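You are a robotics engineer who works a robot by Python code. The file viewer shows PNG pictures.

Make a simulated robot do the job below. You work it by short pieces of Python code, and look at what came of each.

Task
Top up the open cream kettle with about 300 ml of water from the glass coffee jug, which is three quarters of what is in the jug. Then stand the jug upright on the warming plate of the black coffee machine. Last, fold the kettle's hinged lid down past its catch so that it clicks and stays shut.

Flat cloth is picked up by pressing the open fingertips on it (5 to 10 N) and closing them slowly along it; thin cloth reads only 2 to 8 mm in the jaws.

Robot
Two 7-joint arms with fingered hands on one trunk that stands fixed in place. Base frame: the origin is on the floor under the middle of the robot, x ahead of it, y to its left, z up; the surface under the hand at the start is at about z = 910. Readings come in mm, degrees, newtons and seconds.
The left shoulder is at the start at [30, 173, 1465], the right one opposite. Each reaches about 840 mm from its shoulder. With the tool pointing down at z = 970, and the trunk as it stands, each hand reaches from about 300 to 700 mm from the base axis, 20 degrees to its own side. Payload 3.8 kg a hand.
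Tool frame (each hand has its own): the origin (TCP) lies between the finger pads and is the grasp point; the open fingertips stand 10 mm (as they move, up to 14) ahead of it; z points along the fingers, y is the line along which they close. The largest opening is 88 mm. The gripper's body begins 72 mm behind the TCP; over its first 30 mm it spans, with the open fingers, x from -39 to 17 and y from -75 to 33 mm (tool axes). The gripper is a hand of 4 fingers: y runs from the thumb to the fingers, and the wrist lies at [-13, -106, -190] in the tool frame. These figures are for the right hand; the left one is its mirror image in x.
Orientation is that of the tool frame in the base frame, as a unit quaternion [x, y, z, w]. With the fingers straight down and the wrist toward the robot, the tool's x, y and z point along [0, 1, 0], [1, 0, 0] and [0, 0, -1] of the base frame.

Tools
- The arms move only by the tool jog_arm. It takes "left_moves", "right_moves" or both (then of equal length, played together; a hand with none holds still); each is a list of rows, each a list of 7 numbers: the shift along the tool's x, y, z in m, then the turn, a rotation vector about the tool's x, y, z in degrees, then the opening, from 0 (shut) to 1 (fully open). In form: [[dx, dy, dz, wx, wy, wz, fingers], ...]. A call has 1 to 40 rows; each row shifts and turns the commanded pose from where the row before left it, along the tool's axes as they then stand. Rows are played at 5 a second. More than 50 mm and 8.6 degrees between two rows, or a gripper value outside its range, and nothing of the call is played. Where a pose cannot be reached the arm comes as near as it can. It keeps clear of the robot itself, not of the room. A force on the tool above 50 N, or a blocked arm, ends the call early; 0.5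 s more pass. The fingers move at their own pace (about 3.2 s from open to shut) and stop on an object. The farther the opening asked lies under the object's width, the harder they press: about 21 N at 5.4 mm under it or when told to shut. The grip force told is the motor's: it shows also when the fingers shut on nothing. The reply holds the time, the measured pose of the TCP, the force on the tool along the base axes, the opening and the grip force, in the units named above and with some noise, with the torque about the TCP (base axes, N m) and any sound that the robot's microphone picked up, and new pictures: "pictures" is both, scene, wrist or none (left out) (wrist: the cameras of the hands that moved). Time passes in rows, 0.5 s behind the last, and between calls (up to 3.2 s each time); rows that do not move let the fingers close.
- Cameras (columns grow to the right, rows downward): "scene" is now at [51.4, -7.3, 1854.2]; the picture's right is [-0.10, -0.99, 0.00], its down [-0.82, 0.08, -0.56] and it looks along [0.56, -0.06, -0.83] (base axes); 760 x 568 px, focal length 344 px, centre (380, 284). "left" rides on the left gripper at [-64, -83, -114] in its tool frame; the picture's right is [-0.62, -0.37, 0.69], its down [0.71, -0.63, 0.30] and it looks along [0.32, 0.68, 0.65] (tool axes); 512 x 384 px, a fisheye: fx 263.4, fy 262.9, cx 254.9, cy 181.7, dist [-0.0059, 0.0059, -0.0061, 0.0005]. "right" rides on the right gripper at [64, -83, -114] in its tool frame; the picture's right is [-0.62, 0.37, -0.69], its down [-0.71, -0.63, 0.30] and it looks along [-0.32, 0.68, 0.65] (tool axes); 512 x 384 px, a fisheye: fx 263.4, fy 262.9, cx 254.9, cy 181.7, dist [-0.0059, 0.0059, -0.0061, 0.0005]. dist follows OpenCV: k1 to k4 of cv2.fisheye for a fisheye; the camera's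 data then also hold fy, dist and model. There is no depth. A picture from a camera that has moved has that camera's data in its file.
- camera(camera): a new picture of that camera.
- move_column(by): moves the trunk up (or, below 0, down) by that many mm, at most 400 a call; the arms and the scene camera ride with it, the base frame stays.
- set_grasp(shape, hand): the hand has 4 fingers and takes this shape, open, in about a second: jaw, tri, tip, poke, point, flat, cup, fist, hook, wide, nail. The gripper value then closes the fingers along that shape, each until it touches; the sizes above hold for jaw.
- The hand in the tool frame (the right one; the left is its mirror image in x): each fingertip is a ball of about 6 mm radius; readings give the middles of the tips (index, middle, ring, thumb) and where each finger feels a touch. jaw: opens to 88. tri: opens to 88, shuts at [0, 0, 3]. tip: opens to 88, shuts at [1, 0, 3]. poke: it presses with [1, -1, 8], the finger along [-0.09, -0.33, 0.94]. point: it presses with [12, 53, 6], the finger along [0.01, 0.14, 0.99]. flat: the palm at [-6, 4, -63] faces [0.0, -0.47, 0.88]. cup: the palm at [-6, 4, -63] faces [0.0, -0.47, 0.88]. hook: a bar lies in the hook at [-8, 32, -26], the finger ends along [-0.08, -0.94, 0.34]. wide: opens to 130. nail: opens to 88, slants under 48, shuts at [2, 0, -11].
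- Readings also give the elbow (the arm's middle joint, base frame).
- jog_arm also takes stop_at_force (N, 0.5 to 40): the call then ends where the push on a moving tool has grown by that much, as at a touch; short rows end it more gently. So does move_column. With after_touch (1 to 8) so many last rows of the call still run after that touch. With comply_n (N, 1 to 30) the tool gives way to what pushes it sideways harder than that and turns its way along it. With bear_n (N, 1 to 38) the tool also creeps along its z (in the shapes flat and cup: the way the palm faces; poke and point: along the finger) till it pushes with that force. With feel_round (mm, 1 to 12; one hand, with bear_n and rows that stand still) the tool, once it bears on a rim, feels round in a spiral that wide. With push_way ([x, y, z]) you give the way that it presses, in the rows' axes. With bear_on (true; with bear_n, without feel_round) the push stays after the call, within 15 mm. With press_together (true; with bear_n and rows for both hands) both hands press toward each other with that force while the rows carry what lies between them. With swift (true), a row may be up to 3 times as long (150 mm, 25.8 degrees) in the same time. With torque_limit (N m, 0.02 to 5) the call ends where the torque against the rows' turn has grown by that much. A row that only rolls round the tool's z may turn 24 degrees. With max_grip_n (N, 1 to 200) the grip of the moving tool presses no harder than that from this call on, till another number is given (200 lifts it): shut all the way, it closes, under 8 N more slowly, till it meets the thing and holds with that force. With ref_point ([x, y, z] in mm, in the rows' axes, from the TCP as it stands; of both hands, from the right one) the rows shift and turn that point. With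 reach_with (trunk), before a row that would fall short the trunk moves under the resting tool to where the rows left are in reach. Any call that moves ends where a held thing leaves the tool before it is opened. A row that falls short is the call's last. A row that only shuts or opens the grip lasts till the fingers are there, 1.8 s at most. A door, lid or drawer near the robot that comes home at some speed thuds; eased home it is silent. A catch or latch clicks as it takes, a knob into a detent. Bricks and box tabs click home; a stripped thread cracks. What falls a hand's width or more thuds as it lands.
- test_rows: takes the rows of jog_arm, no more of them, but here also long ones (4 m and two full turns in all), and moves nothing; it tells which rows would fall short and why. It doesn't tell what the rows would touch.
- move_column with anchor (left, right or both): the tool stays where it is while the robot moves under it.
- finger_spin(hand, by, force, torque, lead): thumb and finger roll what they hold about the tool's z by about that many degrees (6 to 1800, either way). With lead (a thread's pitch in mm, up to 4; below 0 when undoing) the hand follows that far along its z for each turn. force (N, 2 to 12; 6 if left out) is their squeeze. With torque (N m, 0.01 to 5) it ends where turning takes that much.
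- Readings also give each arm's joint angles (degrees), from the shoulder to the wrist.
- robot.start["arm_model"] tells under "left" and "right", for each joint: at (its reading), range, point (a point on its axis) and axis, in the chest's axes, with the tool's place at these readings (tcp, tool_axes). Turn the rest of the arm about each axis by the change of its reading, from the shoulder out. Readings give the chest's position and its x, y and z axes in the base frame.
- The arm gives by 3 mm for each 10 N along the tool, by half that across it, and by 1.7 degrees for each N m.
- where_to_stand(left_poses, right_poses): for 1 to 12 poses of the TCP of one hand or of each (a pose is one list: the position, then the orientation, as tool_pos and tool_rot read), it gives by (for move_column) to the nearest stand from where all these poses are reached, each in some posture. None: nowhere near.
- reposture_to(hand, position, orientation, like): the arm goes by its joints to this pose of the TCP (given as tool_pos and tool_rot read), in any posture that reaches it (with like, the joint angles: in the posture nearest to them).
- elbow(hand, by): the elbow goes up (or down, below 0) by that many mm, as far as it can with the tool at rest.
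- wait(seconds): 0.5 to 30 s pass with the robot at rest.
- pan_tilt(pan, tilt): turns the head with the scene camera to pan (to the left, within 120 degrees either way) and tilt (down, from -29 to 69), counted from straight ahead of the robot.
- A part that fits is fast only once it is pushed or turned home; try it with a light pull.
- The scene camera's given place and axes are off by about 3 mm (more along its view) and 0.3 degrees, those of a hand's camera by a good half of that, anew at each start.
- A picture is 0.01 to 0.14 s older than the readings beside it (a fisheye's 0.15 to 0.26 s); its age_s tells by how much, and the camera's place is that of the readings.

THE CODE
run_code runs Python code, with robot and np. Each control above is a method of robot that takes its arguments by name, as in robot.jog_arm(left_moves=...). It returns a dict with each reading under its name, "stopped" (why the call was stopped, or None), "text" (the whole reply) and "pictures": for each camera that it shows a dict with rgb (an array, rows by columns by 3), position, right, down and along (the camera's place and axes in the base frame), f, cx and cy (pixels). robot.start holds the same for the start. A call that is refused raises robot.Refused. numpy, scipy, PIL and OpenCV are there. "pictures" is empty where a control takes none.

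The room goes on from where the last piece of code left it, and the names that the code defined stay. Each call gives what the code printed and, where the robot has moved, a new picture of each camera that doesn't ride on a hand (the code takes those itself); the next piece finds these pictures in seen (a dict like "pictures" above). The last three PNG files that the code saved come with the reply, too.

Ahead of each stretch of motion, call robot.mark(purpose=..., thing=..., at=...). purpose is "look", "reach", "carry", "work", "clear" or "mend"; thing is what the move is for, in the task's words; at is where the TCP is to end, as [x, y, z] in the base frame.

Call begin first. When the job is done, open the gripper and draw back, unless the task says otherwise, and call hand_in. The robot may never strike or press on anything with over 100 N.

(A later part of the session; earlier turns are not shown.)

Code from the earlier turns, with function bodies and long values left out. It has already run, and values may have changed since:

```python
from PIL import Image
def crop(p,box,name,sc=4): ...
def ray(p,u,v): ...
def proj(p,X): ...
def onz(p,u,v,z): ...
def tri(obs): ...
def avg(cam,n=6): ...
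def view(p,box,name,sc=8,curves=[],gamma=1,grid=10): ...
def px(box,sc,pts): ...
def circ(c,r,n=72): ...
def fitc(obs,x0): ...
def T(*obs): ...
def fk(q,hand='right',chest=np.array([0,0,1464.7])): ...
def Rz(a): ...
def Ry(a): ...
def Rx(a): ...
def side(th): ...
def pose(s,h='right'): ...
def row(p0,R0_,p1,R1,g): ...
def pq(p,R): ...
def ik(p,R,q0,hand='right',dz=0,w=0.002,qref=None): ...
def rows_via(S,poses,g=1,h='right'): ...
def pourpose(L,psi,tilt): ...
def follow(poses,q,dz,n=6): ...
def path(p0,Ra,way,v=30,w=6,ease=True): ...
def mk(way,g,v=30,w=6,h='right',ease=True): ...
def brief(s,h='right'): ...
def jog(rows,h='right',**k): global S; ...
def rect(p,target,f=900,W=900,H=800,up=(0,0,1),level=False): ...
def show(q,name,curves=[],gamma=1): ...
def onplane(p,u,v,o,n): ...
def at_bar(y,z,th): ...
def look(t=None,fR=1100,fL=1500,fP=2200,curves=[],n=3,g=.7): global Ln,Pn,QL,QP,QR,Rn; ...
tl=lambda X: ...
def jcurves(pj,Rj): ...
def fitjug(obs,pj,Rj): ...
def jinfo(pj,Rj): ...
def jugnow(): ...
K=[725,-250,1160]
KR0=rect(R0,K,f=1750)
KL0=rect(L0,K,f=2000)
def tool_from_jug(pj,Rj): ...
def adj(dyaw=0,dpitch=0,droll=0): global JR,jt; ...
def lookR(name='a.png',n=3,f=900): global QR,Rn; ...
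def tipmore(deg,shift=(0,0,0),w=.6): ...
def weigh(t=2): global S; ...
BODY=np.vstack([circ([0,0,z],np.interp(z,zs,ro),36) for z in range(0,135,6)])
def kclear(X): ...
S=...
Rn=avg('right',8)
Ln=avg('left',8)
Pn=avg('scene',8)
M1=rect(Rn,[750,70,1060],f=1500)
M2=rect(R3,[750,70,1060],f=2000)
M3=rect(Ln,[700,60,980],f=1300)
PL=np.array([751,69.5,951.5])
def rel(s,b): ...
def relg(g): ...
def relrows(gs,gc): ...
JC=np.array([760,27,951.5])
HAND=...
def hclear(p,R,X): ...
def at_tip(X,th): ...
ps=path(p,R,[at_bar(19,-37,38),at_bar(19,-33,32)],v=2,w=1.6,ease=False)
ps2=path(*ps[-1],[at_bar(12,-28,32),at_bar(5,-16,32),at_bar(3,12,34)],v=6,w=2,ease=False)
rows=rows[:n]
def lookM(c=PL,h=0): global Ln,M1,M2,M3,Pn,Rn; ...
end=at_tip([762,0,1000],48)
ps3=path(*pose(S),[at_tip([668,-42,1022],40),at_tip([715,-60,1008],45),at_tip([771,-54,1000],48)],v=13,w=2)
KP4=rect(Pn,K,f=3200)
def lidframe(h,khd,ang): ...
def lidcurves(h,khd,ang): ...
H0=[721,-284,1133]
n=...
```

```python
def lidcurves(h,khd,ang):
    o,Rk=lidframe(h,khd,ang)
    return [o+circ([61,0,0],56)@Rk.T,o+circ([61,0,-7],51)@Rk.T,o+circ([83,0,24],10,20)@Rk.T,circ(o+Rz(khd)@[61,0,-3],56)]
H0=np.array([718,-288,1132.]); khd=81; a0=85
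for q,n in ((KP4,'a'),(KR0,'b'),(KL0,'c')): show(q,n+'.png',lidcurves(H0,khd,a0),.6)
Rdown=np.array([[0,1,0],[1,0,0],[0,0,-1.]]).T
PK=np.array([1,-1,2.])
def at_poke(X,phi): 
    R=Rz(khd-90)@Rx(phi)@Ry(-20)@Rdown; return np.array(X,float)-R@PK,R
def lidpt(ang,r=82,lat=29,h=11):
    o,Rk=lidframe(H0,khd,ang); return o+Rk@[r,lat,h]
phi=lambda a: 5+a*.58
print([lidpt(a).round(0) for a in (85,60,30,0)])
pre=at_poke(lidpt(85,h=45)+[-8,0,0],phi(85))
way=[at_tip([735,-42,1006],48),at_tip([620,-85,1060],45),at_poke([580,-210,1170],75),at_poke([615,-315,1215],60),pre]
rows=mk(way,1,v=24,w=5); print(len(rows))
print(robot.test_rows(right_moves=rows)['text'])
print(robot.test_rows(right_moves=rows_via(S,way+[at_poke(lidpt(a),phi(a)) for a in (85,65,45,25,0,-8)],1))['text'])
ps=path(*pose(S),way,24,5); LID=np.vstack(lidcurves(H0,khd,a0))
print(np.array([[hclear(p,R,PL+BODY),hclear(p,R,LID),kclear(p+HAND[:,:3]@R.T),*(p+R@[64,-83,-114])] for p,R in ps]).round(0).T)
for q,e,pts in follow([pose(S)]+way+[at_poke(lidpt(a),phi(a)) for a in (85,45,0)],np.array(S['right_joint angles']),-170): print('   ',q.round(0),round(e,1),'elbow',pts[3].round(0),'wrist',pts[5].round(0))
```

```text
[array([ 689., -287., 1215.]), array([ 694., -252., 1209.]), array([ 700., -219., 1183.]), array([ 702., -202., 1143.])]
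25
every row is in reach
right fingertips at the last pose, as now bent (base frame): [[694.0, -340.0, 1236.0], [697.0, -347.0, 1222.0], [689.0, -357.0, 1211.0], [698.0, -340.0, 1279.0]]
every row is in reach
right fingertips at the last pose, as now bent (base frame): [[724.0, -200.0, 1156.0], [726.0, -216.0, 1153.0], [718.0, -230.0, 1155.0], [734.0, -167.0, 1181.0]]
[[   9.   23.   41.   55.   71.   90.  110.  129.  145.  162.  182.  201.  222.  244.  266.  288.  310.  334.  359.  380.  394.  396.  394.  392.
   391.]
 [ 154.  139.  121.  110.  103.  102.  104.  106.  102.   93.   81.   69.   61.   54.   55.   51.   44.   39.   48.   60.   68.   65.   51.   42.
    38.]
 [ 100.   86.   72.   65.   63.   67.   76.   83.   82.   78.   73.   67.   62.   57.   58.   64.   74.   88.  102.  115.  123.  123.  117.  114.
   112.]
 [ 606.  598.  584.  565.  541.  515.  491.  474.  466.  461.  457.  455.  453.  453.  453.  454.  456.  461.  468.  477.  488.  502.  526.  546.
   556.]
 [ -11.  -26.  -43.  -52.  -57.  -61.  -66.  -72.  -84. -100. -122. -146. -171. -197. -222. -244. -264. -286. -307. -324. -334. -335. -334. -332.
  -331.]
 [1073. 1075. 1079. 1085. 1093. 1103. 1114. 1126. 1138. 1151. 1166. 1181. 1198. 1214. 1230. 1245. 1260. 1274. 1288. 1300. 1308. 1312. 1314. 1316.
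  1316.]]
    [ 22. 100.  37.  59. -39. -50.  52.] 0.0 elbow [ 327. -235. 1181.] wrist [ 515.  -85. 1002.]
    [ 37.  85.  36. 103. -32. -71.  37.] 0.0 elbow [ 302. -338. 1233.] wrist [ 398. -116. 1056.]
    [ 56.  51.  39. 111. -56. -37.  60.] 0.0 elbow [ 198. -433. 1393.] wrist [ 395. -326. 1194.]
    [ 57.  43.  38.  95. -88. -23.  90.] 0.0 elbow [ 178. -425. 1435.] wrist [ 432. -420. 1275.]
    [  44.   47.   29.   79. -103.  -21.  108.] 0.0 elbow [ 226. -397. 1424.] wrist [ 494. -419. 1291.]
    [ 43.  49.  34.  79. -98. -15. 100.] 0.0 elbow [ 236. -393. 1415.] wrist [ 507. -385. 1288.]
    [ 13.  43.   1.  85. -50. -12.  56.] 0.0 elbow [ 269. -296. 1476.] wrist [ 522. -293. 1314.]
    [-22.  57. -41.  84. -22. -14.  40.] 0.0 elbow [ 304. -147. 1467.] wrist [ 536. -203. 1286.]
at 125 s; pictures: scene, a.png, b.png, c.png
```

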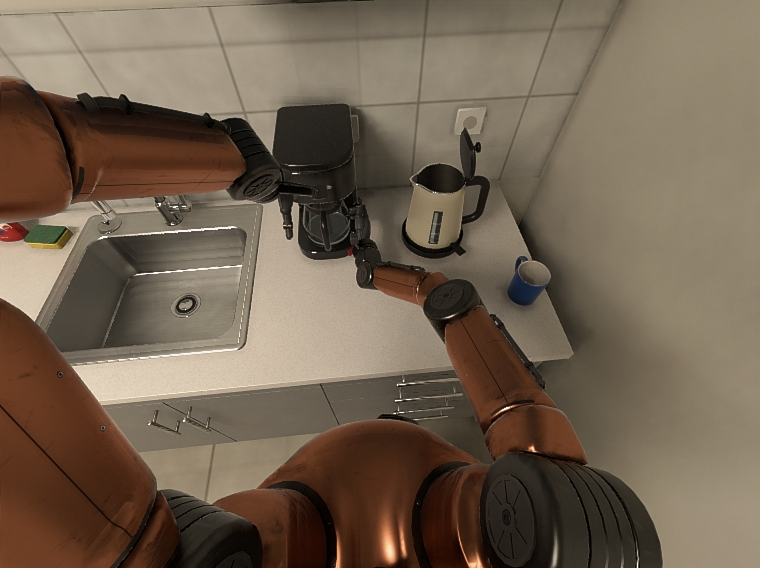

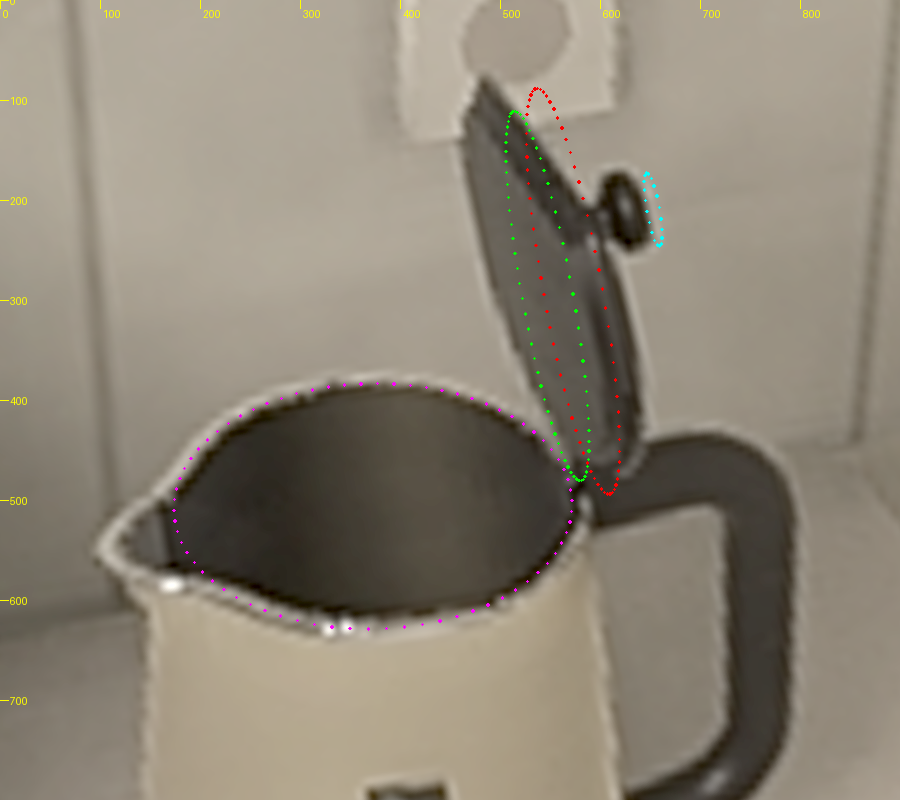

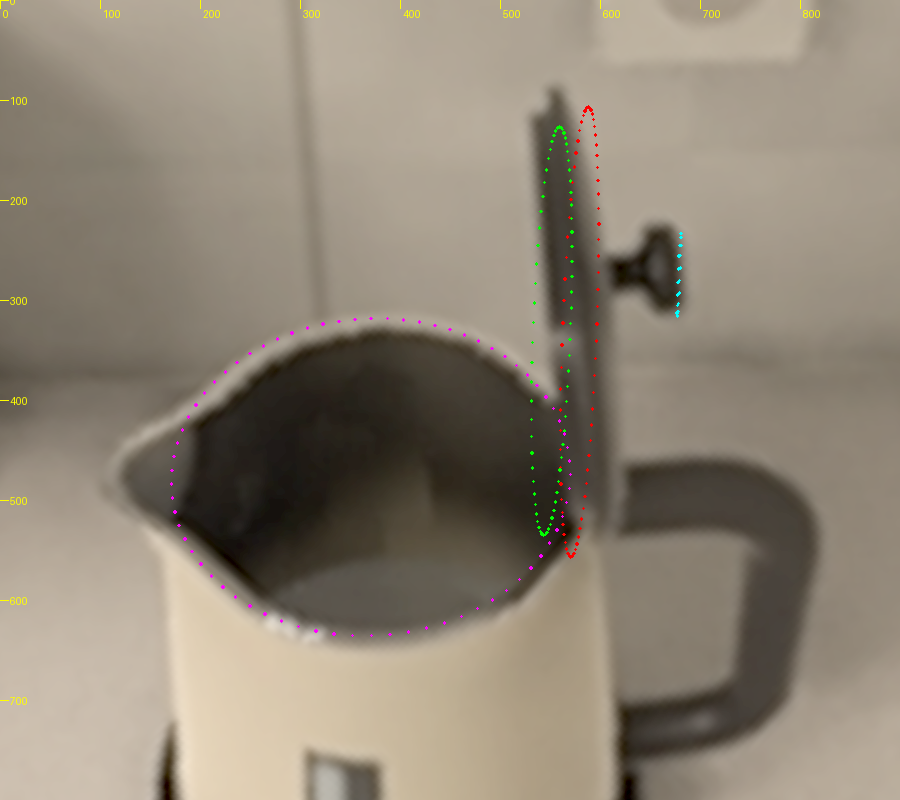

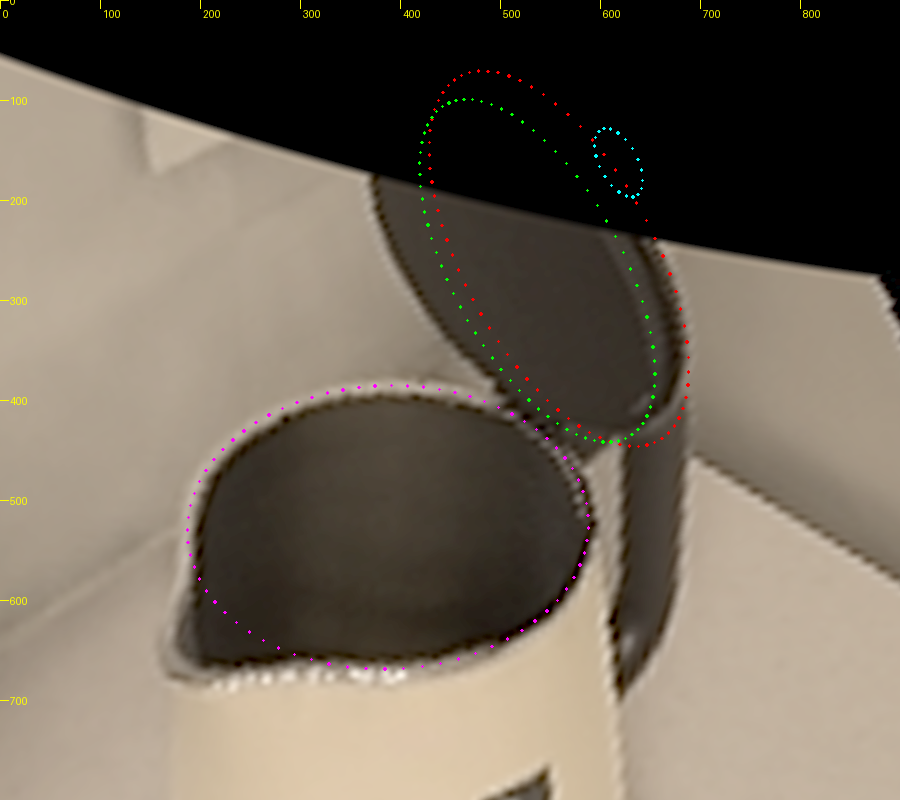

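```python
robot.mark(purpose='reach',thing="kettle's hinged lid",at=[float(x) for x in pre[0]])
jog(rows)
S=robot.set_grasp(shape='poke',hand='right'); brief(S)
H0=np.array([721,-290,1135.]); khd=85; a0=80
def lookK(a,extra=[]):
    global Rn,Pn,Ln,KR,KP,KL
    Rn=avg('right',4);Pn=avg('scene',4);Ln=avg('left',4)
    p,R=pose(S)
    cv=lidcurves(H0,khd,a)+[p+np.array(S['right_fingertips'])@R.T]+extra
    KR=rect(Rn,[715,-255,1175],f=800);KP=rect(Pn,K,f=2600);KL=rect(Ln,[725,-225,1080],f=1400)
    show(KR,'a.png',cv,.6);show(KP,'b.png',cv,.6);show(KL,'c.png',[],.6)
lookK(a0,[[lidpt(a) for a in range(0,90,10)]])
```

```text
t: 130.1
right_tool_pos: [674.3, -321.8, 1219.8]
right_tool_rot: [0.719, 0.507, 0.441, -0.177]
right_force: [0.2, 0.5, -0.3]
right_ft_torque: [-0.01, -0.01, 0.0]
right_opening: 40.1
right_grip_force: 0.0
right_shape: hook
right_fingertips: [[6.4, 27.9, -13.2], [-8.1, 31.1, -9.2], [-24.2, 26.1, -13.2], [40.8, 40.4, -34.8]]
right_joint angles: [46.2, 47.3, 33.0, 79.2, -107.4, -18.3, 109.9]
right_elbow: [220.0, -403.7, 1421.6]
right joints allow a turn about the tool's z of: [20.0, -60.0]
trunk travel left (down, up): [-302.0, 288.0]
chest position: [-0.2, -0.6, 1294.8]
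t: 131.7
right_tool_pos: [674.5, -321.9, 1219.6]
right_tool_rot: [0.719, 0.507, 0.441, -0.177]
right_force: [0.3, -1.4, -0.4]
right_ft_torque: [-0.01, -0.01, -0.02]
right_opening: 0.0
right_grip_force: 0.1
right_shape: poke
right_fingertips: [[2.4, 0.0, 2.5], [-7.2, -2.6, -37.7], [-21.1, -5.7, -43.2], [12.5, 0.7, -32.2]]
right_joint angles: [46.2, 47.4, 33.1, 79.2, -107.3, -18.2, 109.6]
right_elbow: [220.0, -403.7, 1421.6]
trunk travel left (down, up): [-302.0, 288.0]
chest position: [-0.2, -0.6, 1294.8]
at 132 s; pictures: scene, a.png, b.png, c.png
```

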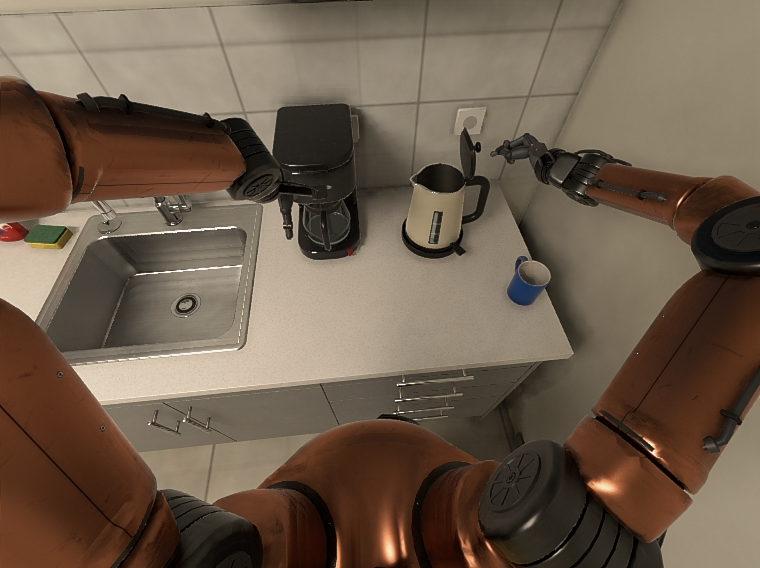

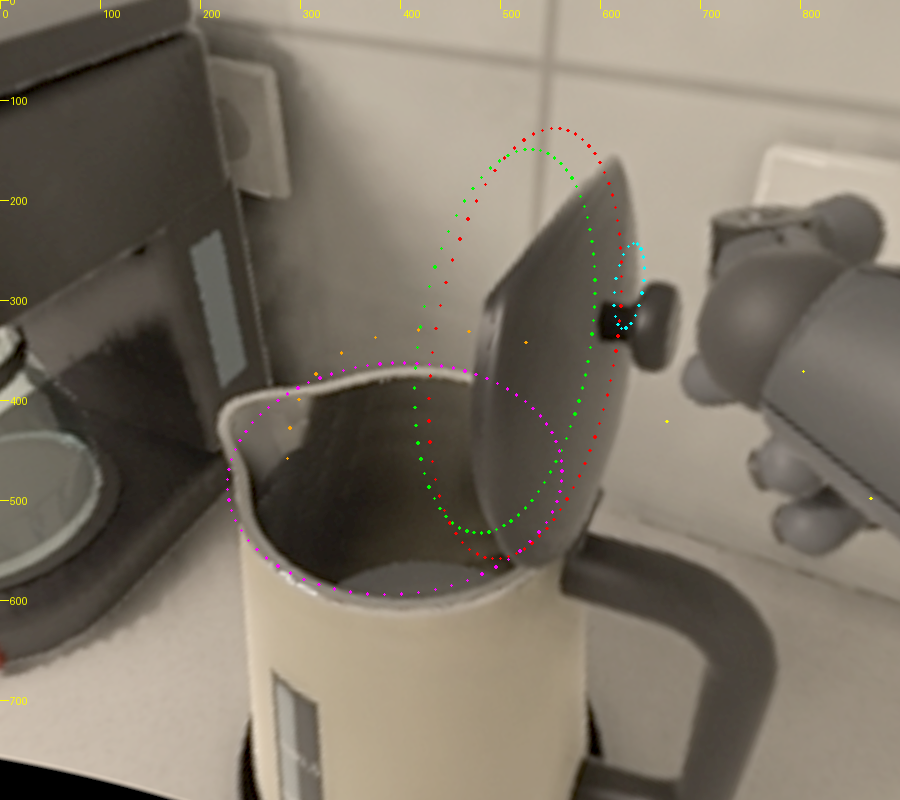

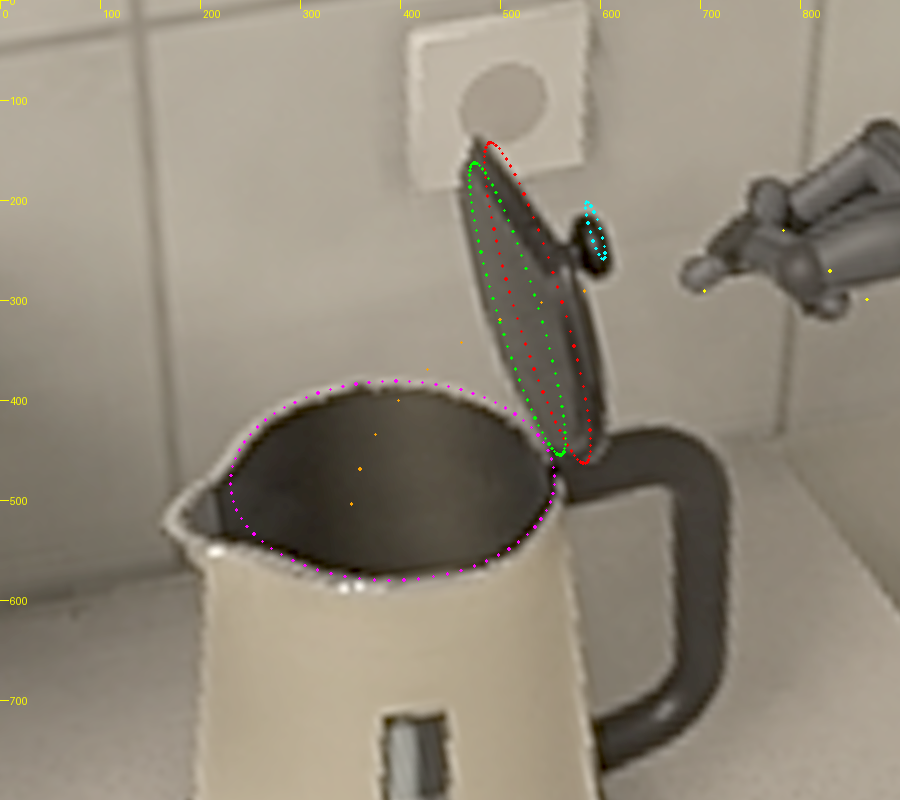

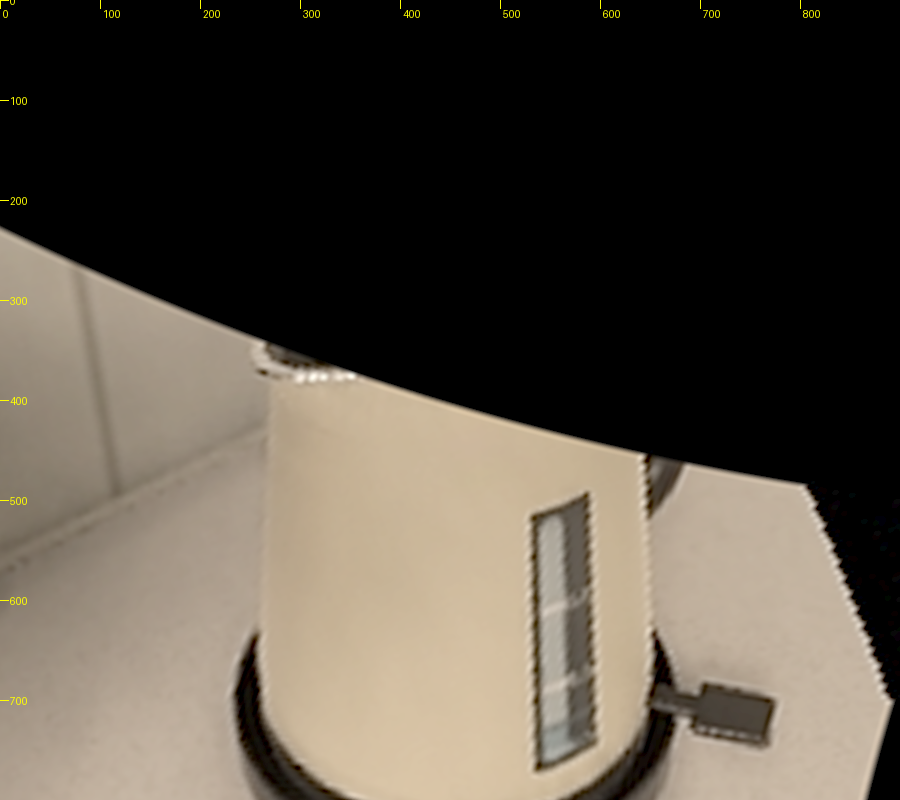

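```python
p,R=pose(S)
print('cam',Rn['position'],p+R@[64,-83,-114], R.T@Rn['along'],R.T@Rn['right'])
print('tip',tri([(KR,710,378),(KP,703,274)]),p+R@S['right_fingertips'][0])
print('knob',tri([(KR,658,327),(KP,593,244),(KR0,662,268)]),tri([(KR,658,327),(KP,593,244)]))
print('knob foot',tri([(KR,605,320),(KP,568,251),(KR0,608,272)]))
print('far corner',tri([(KR,615,157),(KP,478,138),(KR0,555,90)]))
print('near corner',tri([(KR,495,298),(KP,565,265),(KR0,578,325)]))
print('hinge far end',tri([(KR,599,493),(KL0,560,400)]))
k2=fitc([(KR,[(400,372),(460,374),(260,540),(320,595),(400,608),(480,592)]),(KP,[(385,378),(300,398),(470,395),(535,440),(520,548),(440,580),(370,587)]),(KR0,[(370,325),(470,340),(530,380),(450,632),(370,642),(290,628)])],[726,-229,1129,56]); print(k2)
print('spout',tri([(KR,224,413),(KP,166,520),(KR0,108,475)]))
```

```text
cam [ 554.4 -331.3 1317.7] [ 555.368 -330.112 1318.195] [-0.323  0.683  0.655] [-0.62   0.37  -0.692]
tip (array([ 688.13 , -323.574, 1220.725]), [2.4, 2.4]) [ 675.869 -318.77  1220.182]
knob (array([ 731.984, -304.578, 1204.528]), [1.3, 2.2, 2.2]) (array([ 735.346, -305.566, 1203.404]), [1.2, 1.2])
knob foot (array([ 726.988, -291.867, 1207.224]), [1.9, 2.5, 2.8])
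far corner (array([ 772.356, -278.341, 1229.308]), [1.0, 2.0, 2.4])
near corner (array([ 690.227, -277.282, 1228.905]), [0.5, 1.5, 1.1])
hinge far end (array([ 728.411, -296.678, 1135.887]), [6.0, 6.0])
(array([ 726.082, -230.477, 1129.365,   56.431]), np.float64(2.1818892146514277))
spout (array([ 731.464, -151.934, 1124.598]), [2.7, 4.4, 1.8])
at 132 s; pictures: none, as the robot has not moved
```

```python
def lidcurves(h,khd,ang):
    o,Rk=lidframe(h,khd,ang); c=circ([60,0,0],56); c[:,0]=np.minimum(c[:,0],98)
    return [o+c@Rk.T,o+circ([71,0,25],11,20)@Rk.T,circ(o+Rz(khd)@[60,0,-3],56)]
H0=np.array([721.5,-290,1132.]); khd=86; a0=82
lookK(a0); print(Rn['age_s'],Pn['age_s'])
```

```text
0.214 0.124
at 132 s; pictures: a.png, b.png, c.png
```

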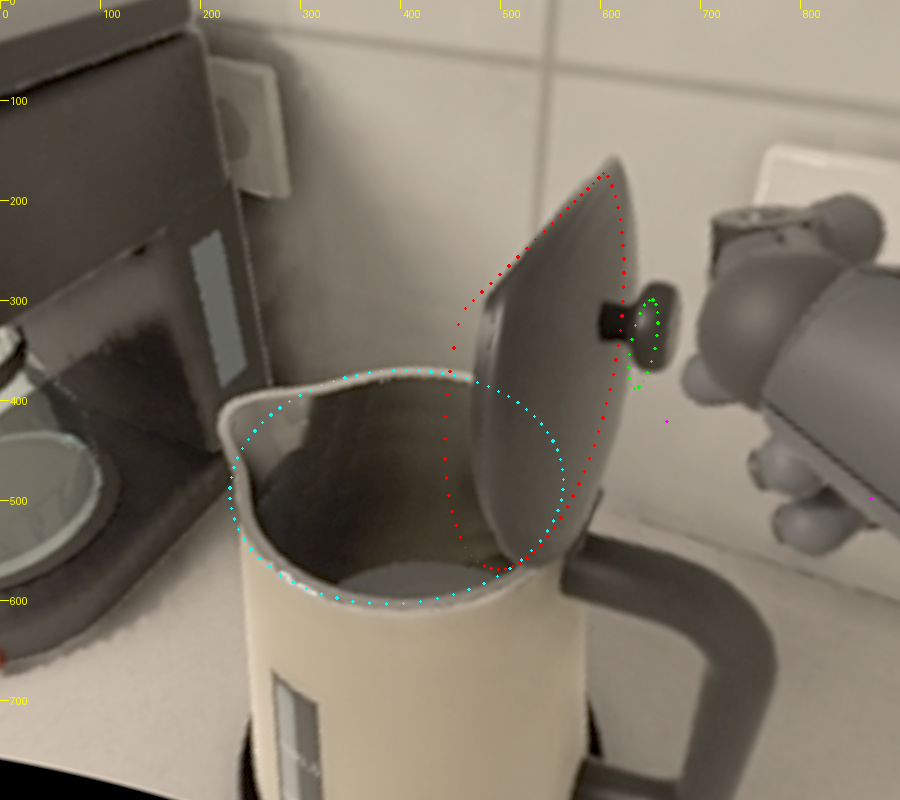

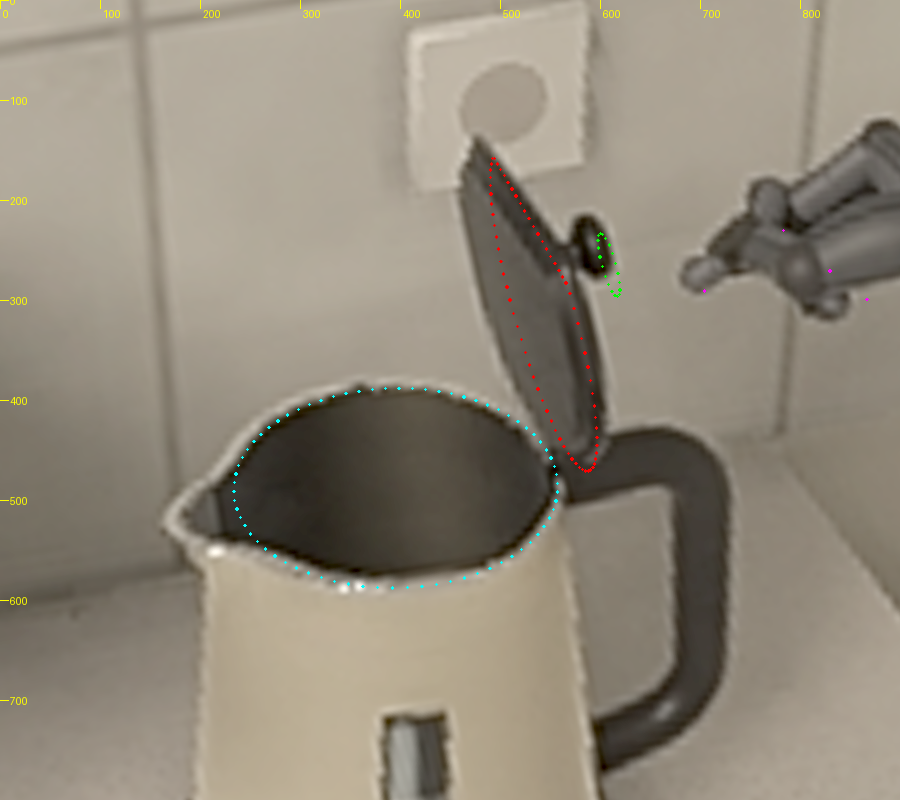

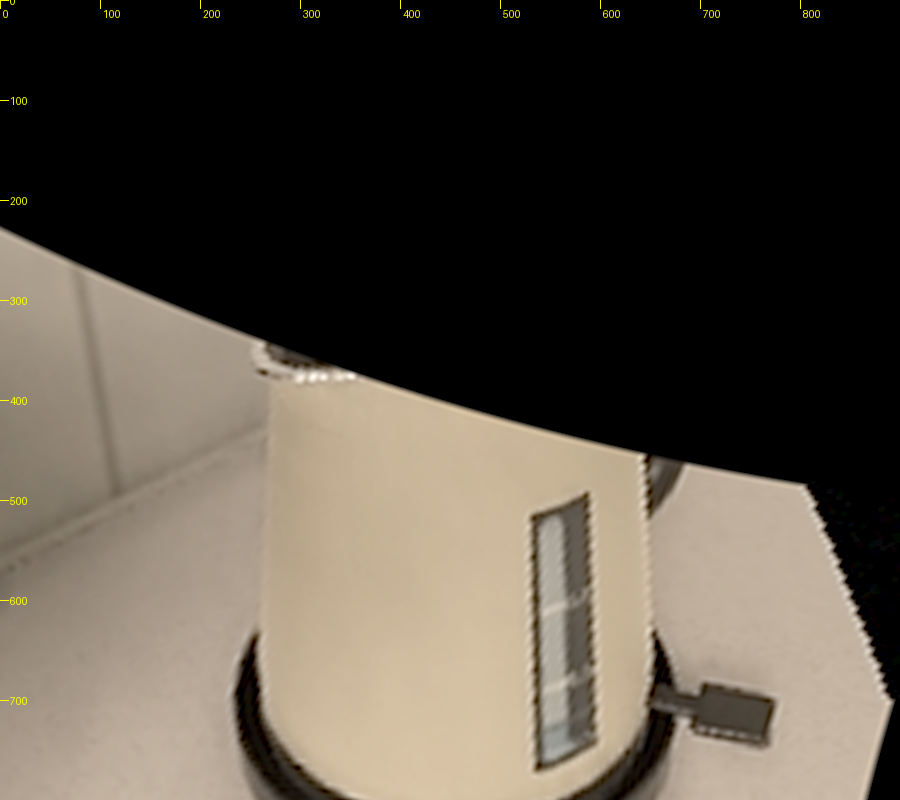

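```python
H0=np.array([723,-292,1132.]); khd=86.5
def lidpt(ang,r=76,lat=30,h=10):
    o,Rk=lidframe(H0,khd,ang); return o+Rk@[r,lat,h]
way=[at_poke(lidpt(82,h=20),phi(83))]+[at_poke(lidpt(a),phi(a)) for a in (80,70,60,50,40,30,20)]
rows=mk(way,1,v=5,w=3,ease=False); print(len(rows))
t=robot.test_rows(right_moves=rows); print(t['text'])
if 'every row' in t['text']:
    robot.mark(purpose='work',thing="kettle's hinged lid",at=[float(x) for x in at_poke(lidpt(0),5)[0]])
    jog(rows,stop_at_force=8); lookK(20)
```

```text
25
every row is in reach
right fingertips at the last pose, as now bent (base frame): [[700.0, -222.0, 1166.0], [681.0, -240.0, 1199.0], [676.0, -254.0, 1199.0], [688.0, -221.0, 1200.0]]
t: 137.1
right_tool_pos: [698.6, -224.9, 1167.6]
right_tool_rot: [0.727, 0.649, 0.222, 0.028]
right_force: [0.1, 0.1, -0.2]
right_ft_torque: [-0.01, -0.02, -0.01]
right_opening: 0.0
right_grip_force: 0.1
right_shape: poke
right_fingertips: [[2.4, 0.0, 2.5], [-7.1, -2.5, -40.7], [-21.2, -6.0, -46.0], [4.7, -3.8, -33.9]]
right_joint angles: [33.0, 51.7, 37.7, 84.0, -126.7, 16.4, 98.0]
right_elbow: [269.7, -356.8, 1414.5]
right joints allow a turn about the tool's z of: [100.0, -80.0]
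trunk travel left (down, up): [-302.0, 288.0]
chest position: [-0.1, -0.5, 1294.9]
heard: click
at 137 s; pictures: scene, a.png, b.png, c.png
```

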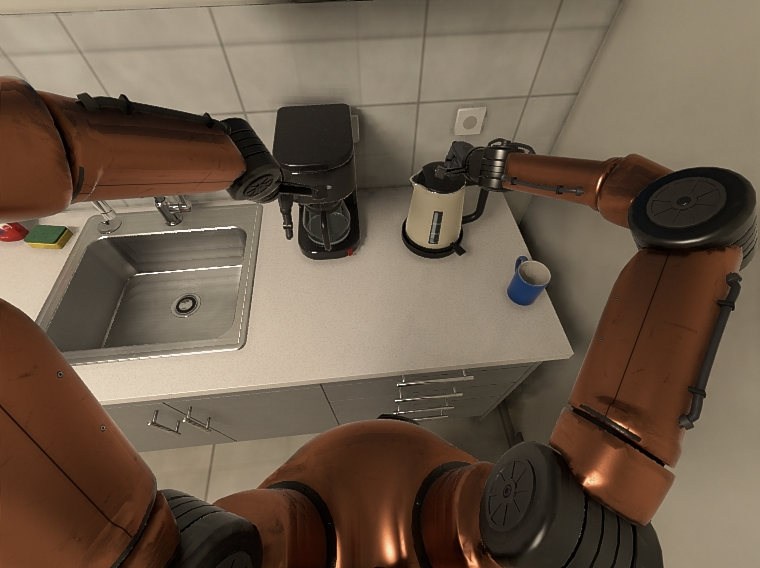

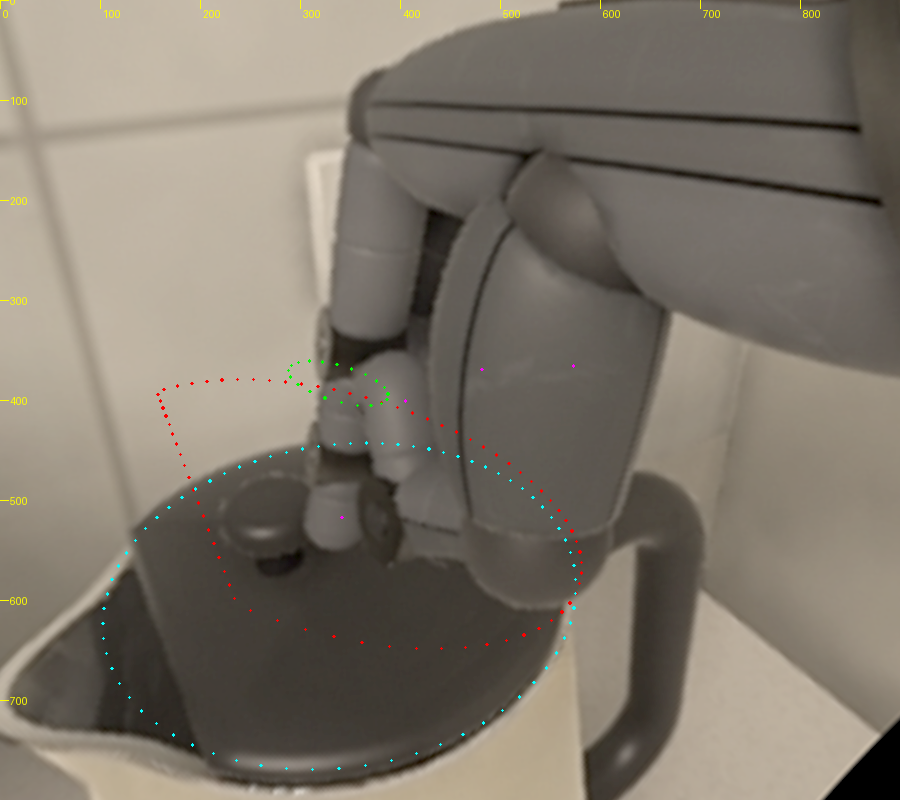

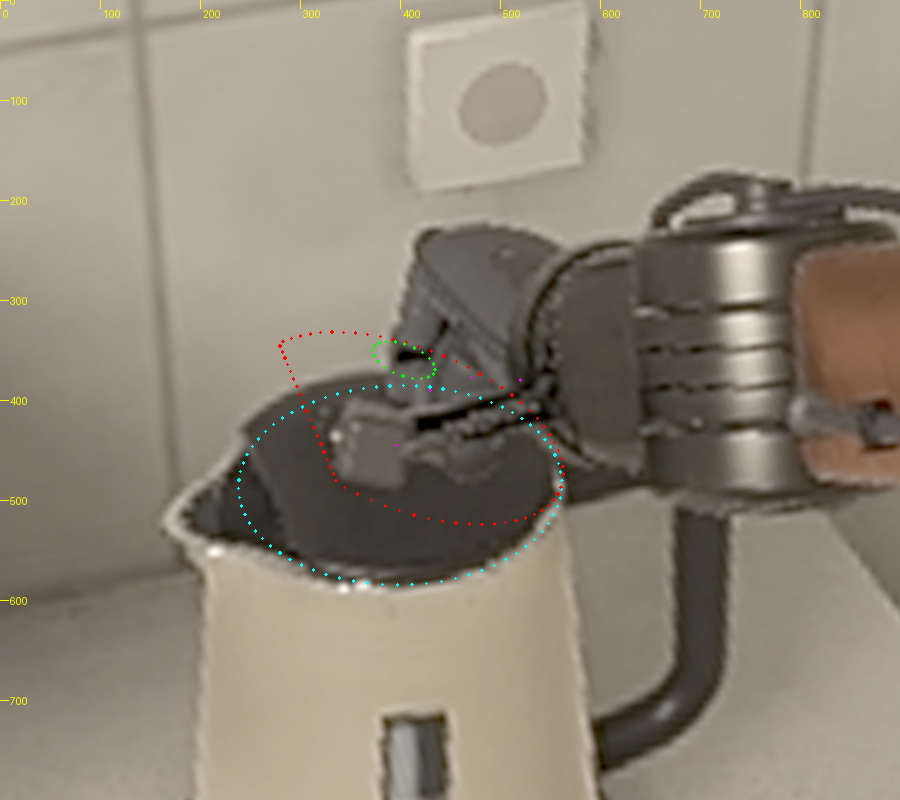

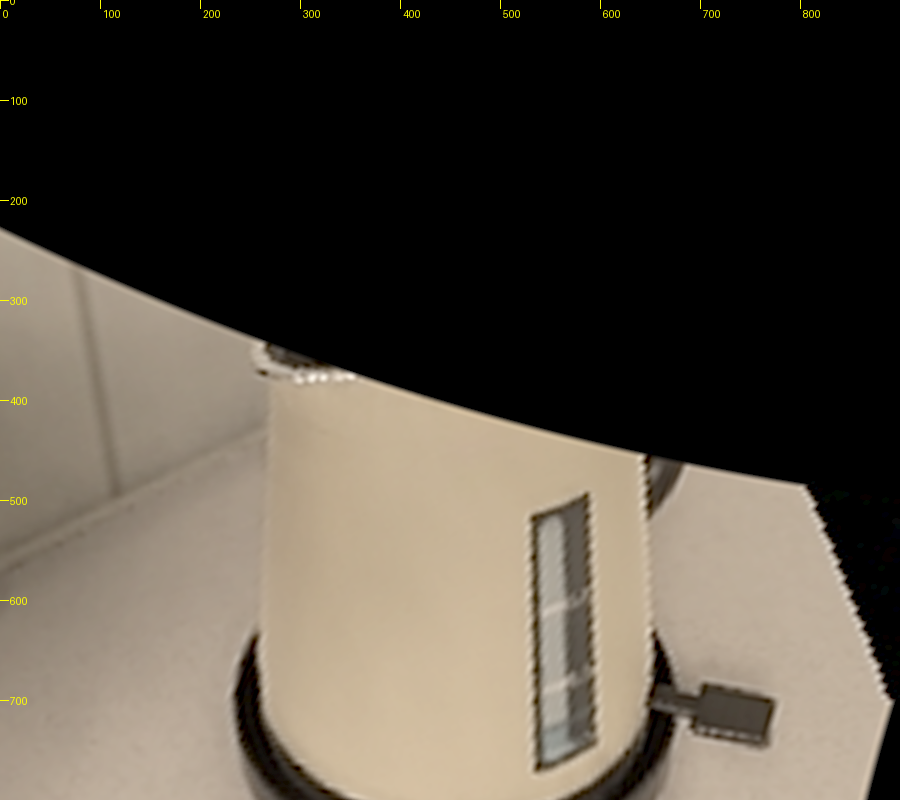

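```python
KPb=KP
way=[at_poke(lidpt(a),phi(a)+3) for a in (10,3)]+[at_poke(lidpt(0,h=1),8)]
rows=mk(way,1,v=2,w=2,ease=False); print(len(rows))
t=robot.test_rows(right_moves=rows); print(t['text'])
if 'every row' in t['text']:
    jog(rows,stop_at_force=8); lookK(0)
```

```text
18
every row is in reach
right fingertips at the last pose, as now bent (base frame): [[699.0, -213.0, 1133.0], [680.0, -226.0, 1171.0], [674.0, -240.0, 1173.0], [683.0, -214.0, 1167.0]]
t: 141.2
right_tool_pos: [696.7, -215.7, 1137.7]
right_tool_rot: [0.724, 0.664, 0.168, 0.082]
right_force: [-0.3, -0.9, 1.4]
right_ft_torque: [0.0, -0.02, 0.0]
right_opening: 0.0
right_grip_force: 0.1
right_shape: poke
right_fingertips: [[2.2, 0.2, 3.0], [-7.1, -2.5, -40.7], [-21.2, -6.0, -46.0], [4.7, -3.8, -33.9]]
right_touch: [[-2.4, 1.9, 7.4], -, -, -]
right_joint angles: [30.8, 55.3, 37.5, 84.9, -133.9, 25.1, 97.6]
right_elbow: [280.4, -348.1, 1402.7]
right joints allow a turn about the tool's z of: [100.0, -80.0]
trunk travel left (down, up): [-302.0, 288.0]
chest position: [-0.6, -0.5, 1294.9]
at 141 s; pictures: scene, a.png, b.png, c.png
```

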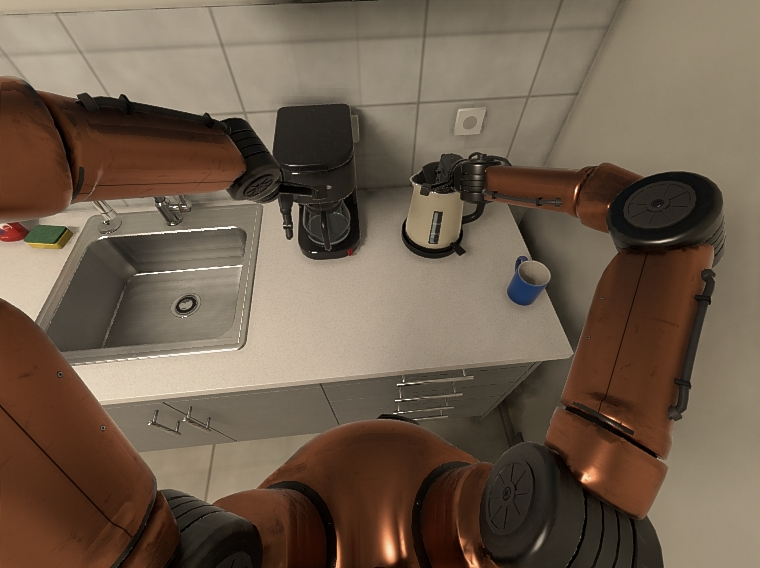

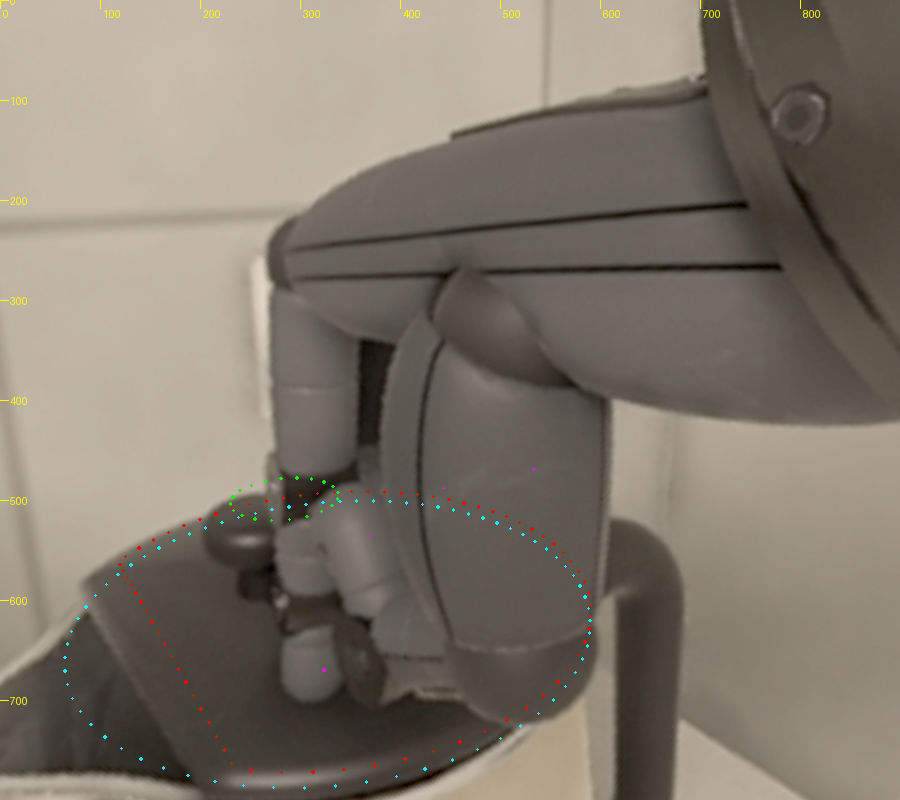

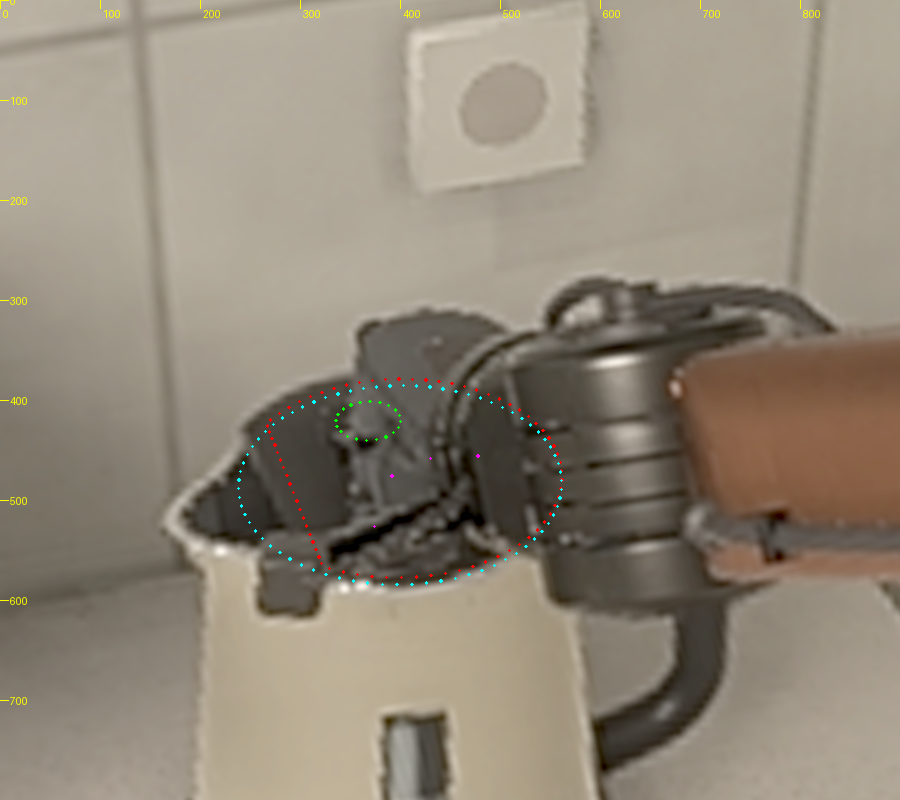

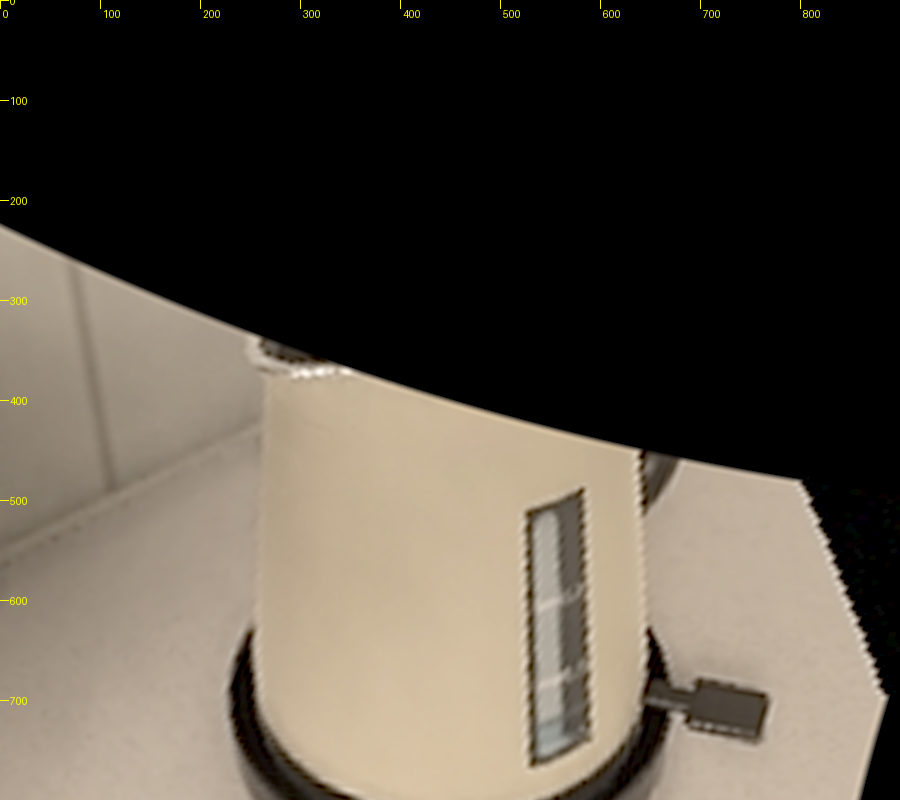

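```python
p,R=pose(S)
robot.mark(purpose='work',thing="kettle's hinged lid",at=[float(x) for x in p+[0,0,-3]])
jog(mk([(p+[0,0,-6],R)],1,v=.8,ease=False),stop_at_force=7)
KPc=rect(avg('scene',4),K,f=2600)
p,R=pose(S)
end=(p+[-150,-50,130],R)
robot.mark(purpose='clear',thing="kettle's hinged lid",at=[float(x) for x in end[0]])
rows=mk([(p+[-8,-2,35],R),end],1,v=20)
t=robot.test_rows(right_moves=rows); print(t['text'])
if 'every row' in t['text']:
    jog(rows)
Rn=avg('right',4);Pn=avg('scene',4);Ln=avg('left',4)
KP=rect(Pn,K,f=2600)
Image.fromarray(np.vstack([q['rgb'][330:630,130:730] for q in (KPb,KPc,KP)])).save('a.png')
show(rect(Rn,[725,-120,1070],f=650),'b.png',[],.6)
show(rect(Pn,[700,-90,1000],f=1500),'c.png',[],.7)
```

```text
t: 143.2
right_tool_pos: [696.6, -214.3, 1137.4]
right_tool_rot: [0.722, 0.665, 0.17, 0.086]
right_force: [0.3, -0.4, 1.9]
right_ft_torque: [-0.02, 0.0, 0.02]
right_opening: 0.0
right_grip_force: 0.0
right_shape: poke
right_fingertips: [[2.1, 1.0, 2.5], [-7.1, -2.5, -40.7], [-21.2, -6.0, -46.0], [4.7, -3.8, -33.9]]
right_touch: [[-2.7, 3.0, 8.0], -, -, -]
right_joint angles: [31.4, 55.4, 38.2, 85.6, -135.4, 25.8, 98.3]
right_elbow: [281.6, -347.4, 1401.9]
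right joints allow a turn about the tool's z of: [100.0, -80.0]
trunk travel left (down, up): [-302.0, 288.0]
chest position: [-0.6, -0.4, 1294.8]
stopped in row 7 (right hand): the force on the tool changed by as much as was asked; the commanded pose now lies on the row's line, as far along as the tool got
every row is in reach
right fingertips at the last pose, as now bent (base frame): [[550.0, -263.0, 1265.0], [531.0, -276.0, 1303.0], [525.0, -291.0, 1305.0], [534.0, -264.0, 1299.0]]
t: 146.2
right_tool_pos: [548.6, -264.9, 1266.7]
right_tool_rot: [0.724, 0.664, 0.17, 0.08]
right_force: [-0.4, 0.0, 0.4]
right_ft_torque: [0.0, 0.0, 0.04]
right_opening: 0.0
right_grip_force: 0.1
right_shape: poke
right_fingertips: [[1.6, -1.7, 2.0], [-7.1, -2.5, -40.7], [-21.2, -6.0, -46.0], [4.7, -3.8, -33.9]]
right_joint angles: [53.0, 18.3, 49.2, 116.8, -129.1, 15.2, 106.9]
right_elbow: [123.8, -353.5, 1544.8]
right joints allow a turn about the tool's z of: [190.0, -330.0]
trunk travel left (down, up): [-302.0, 288.0]
chest position: [-0.4, -0.6, 1294.9]
at 146 s; pictures: scene, a.png, b.png, c.png
```

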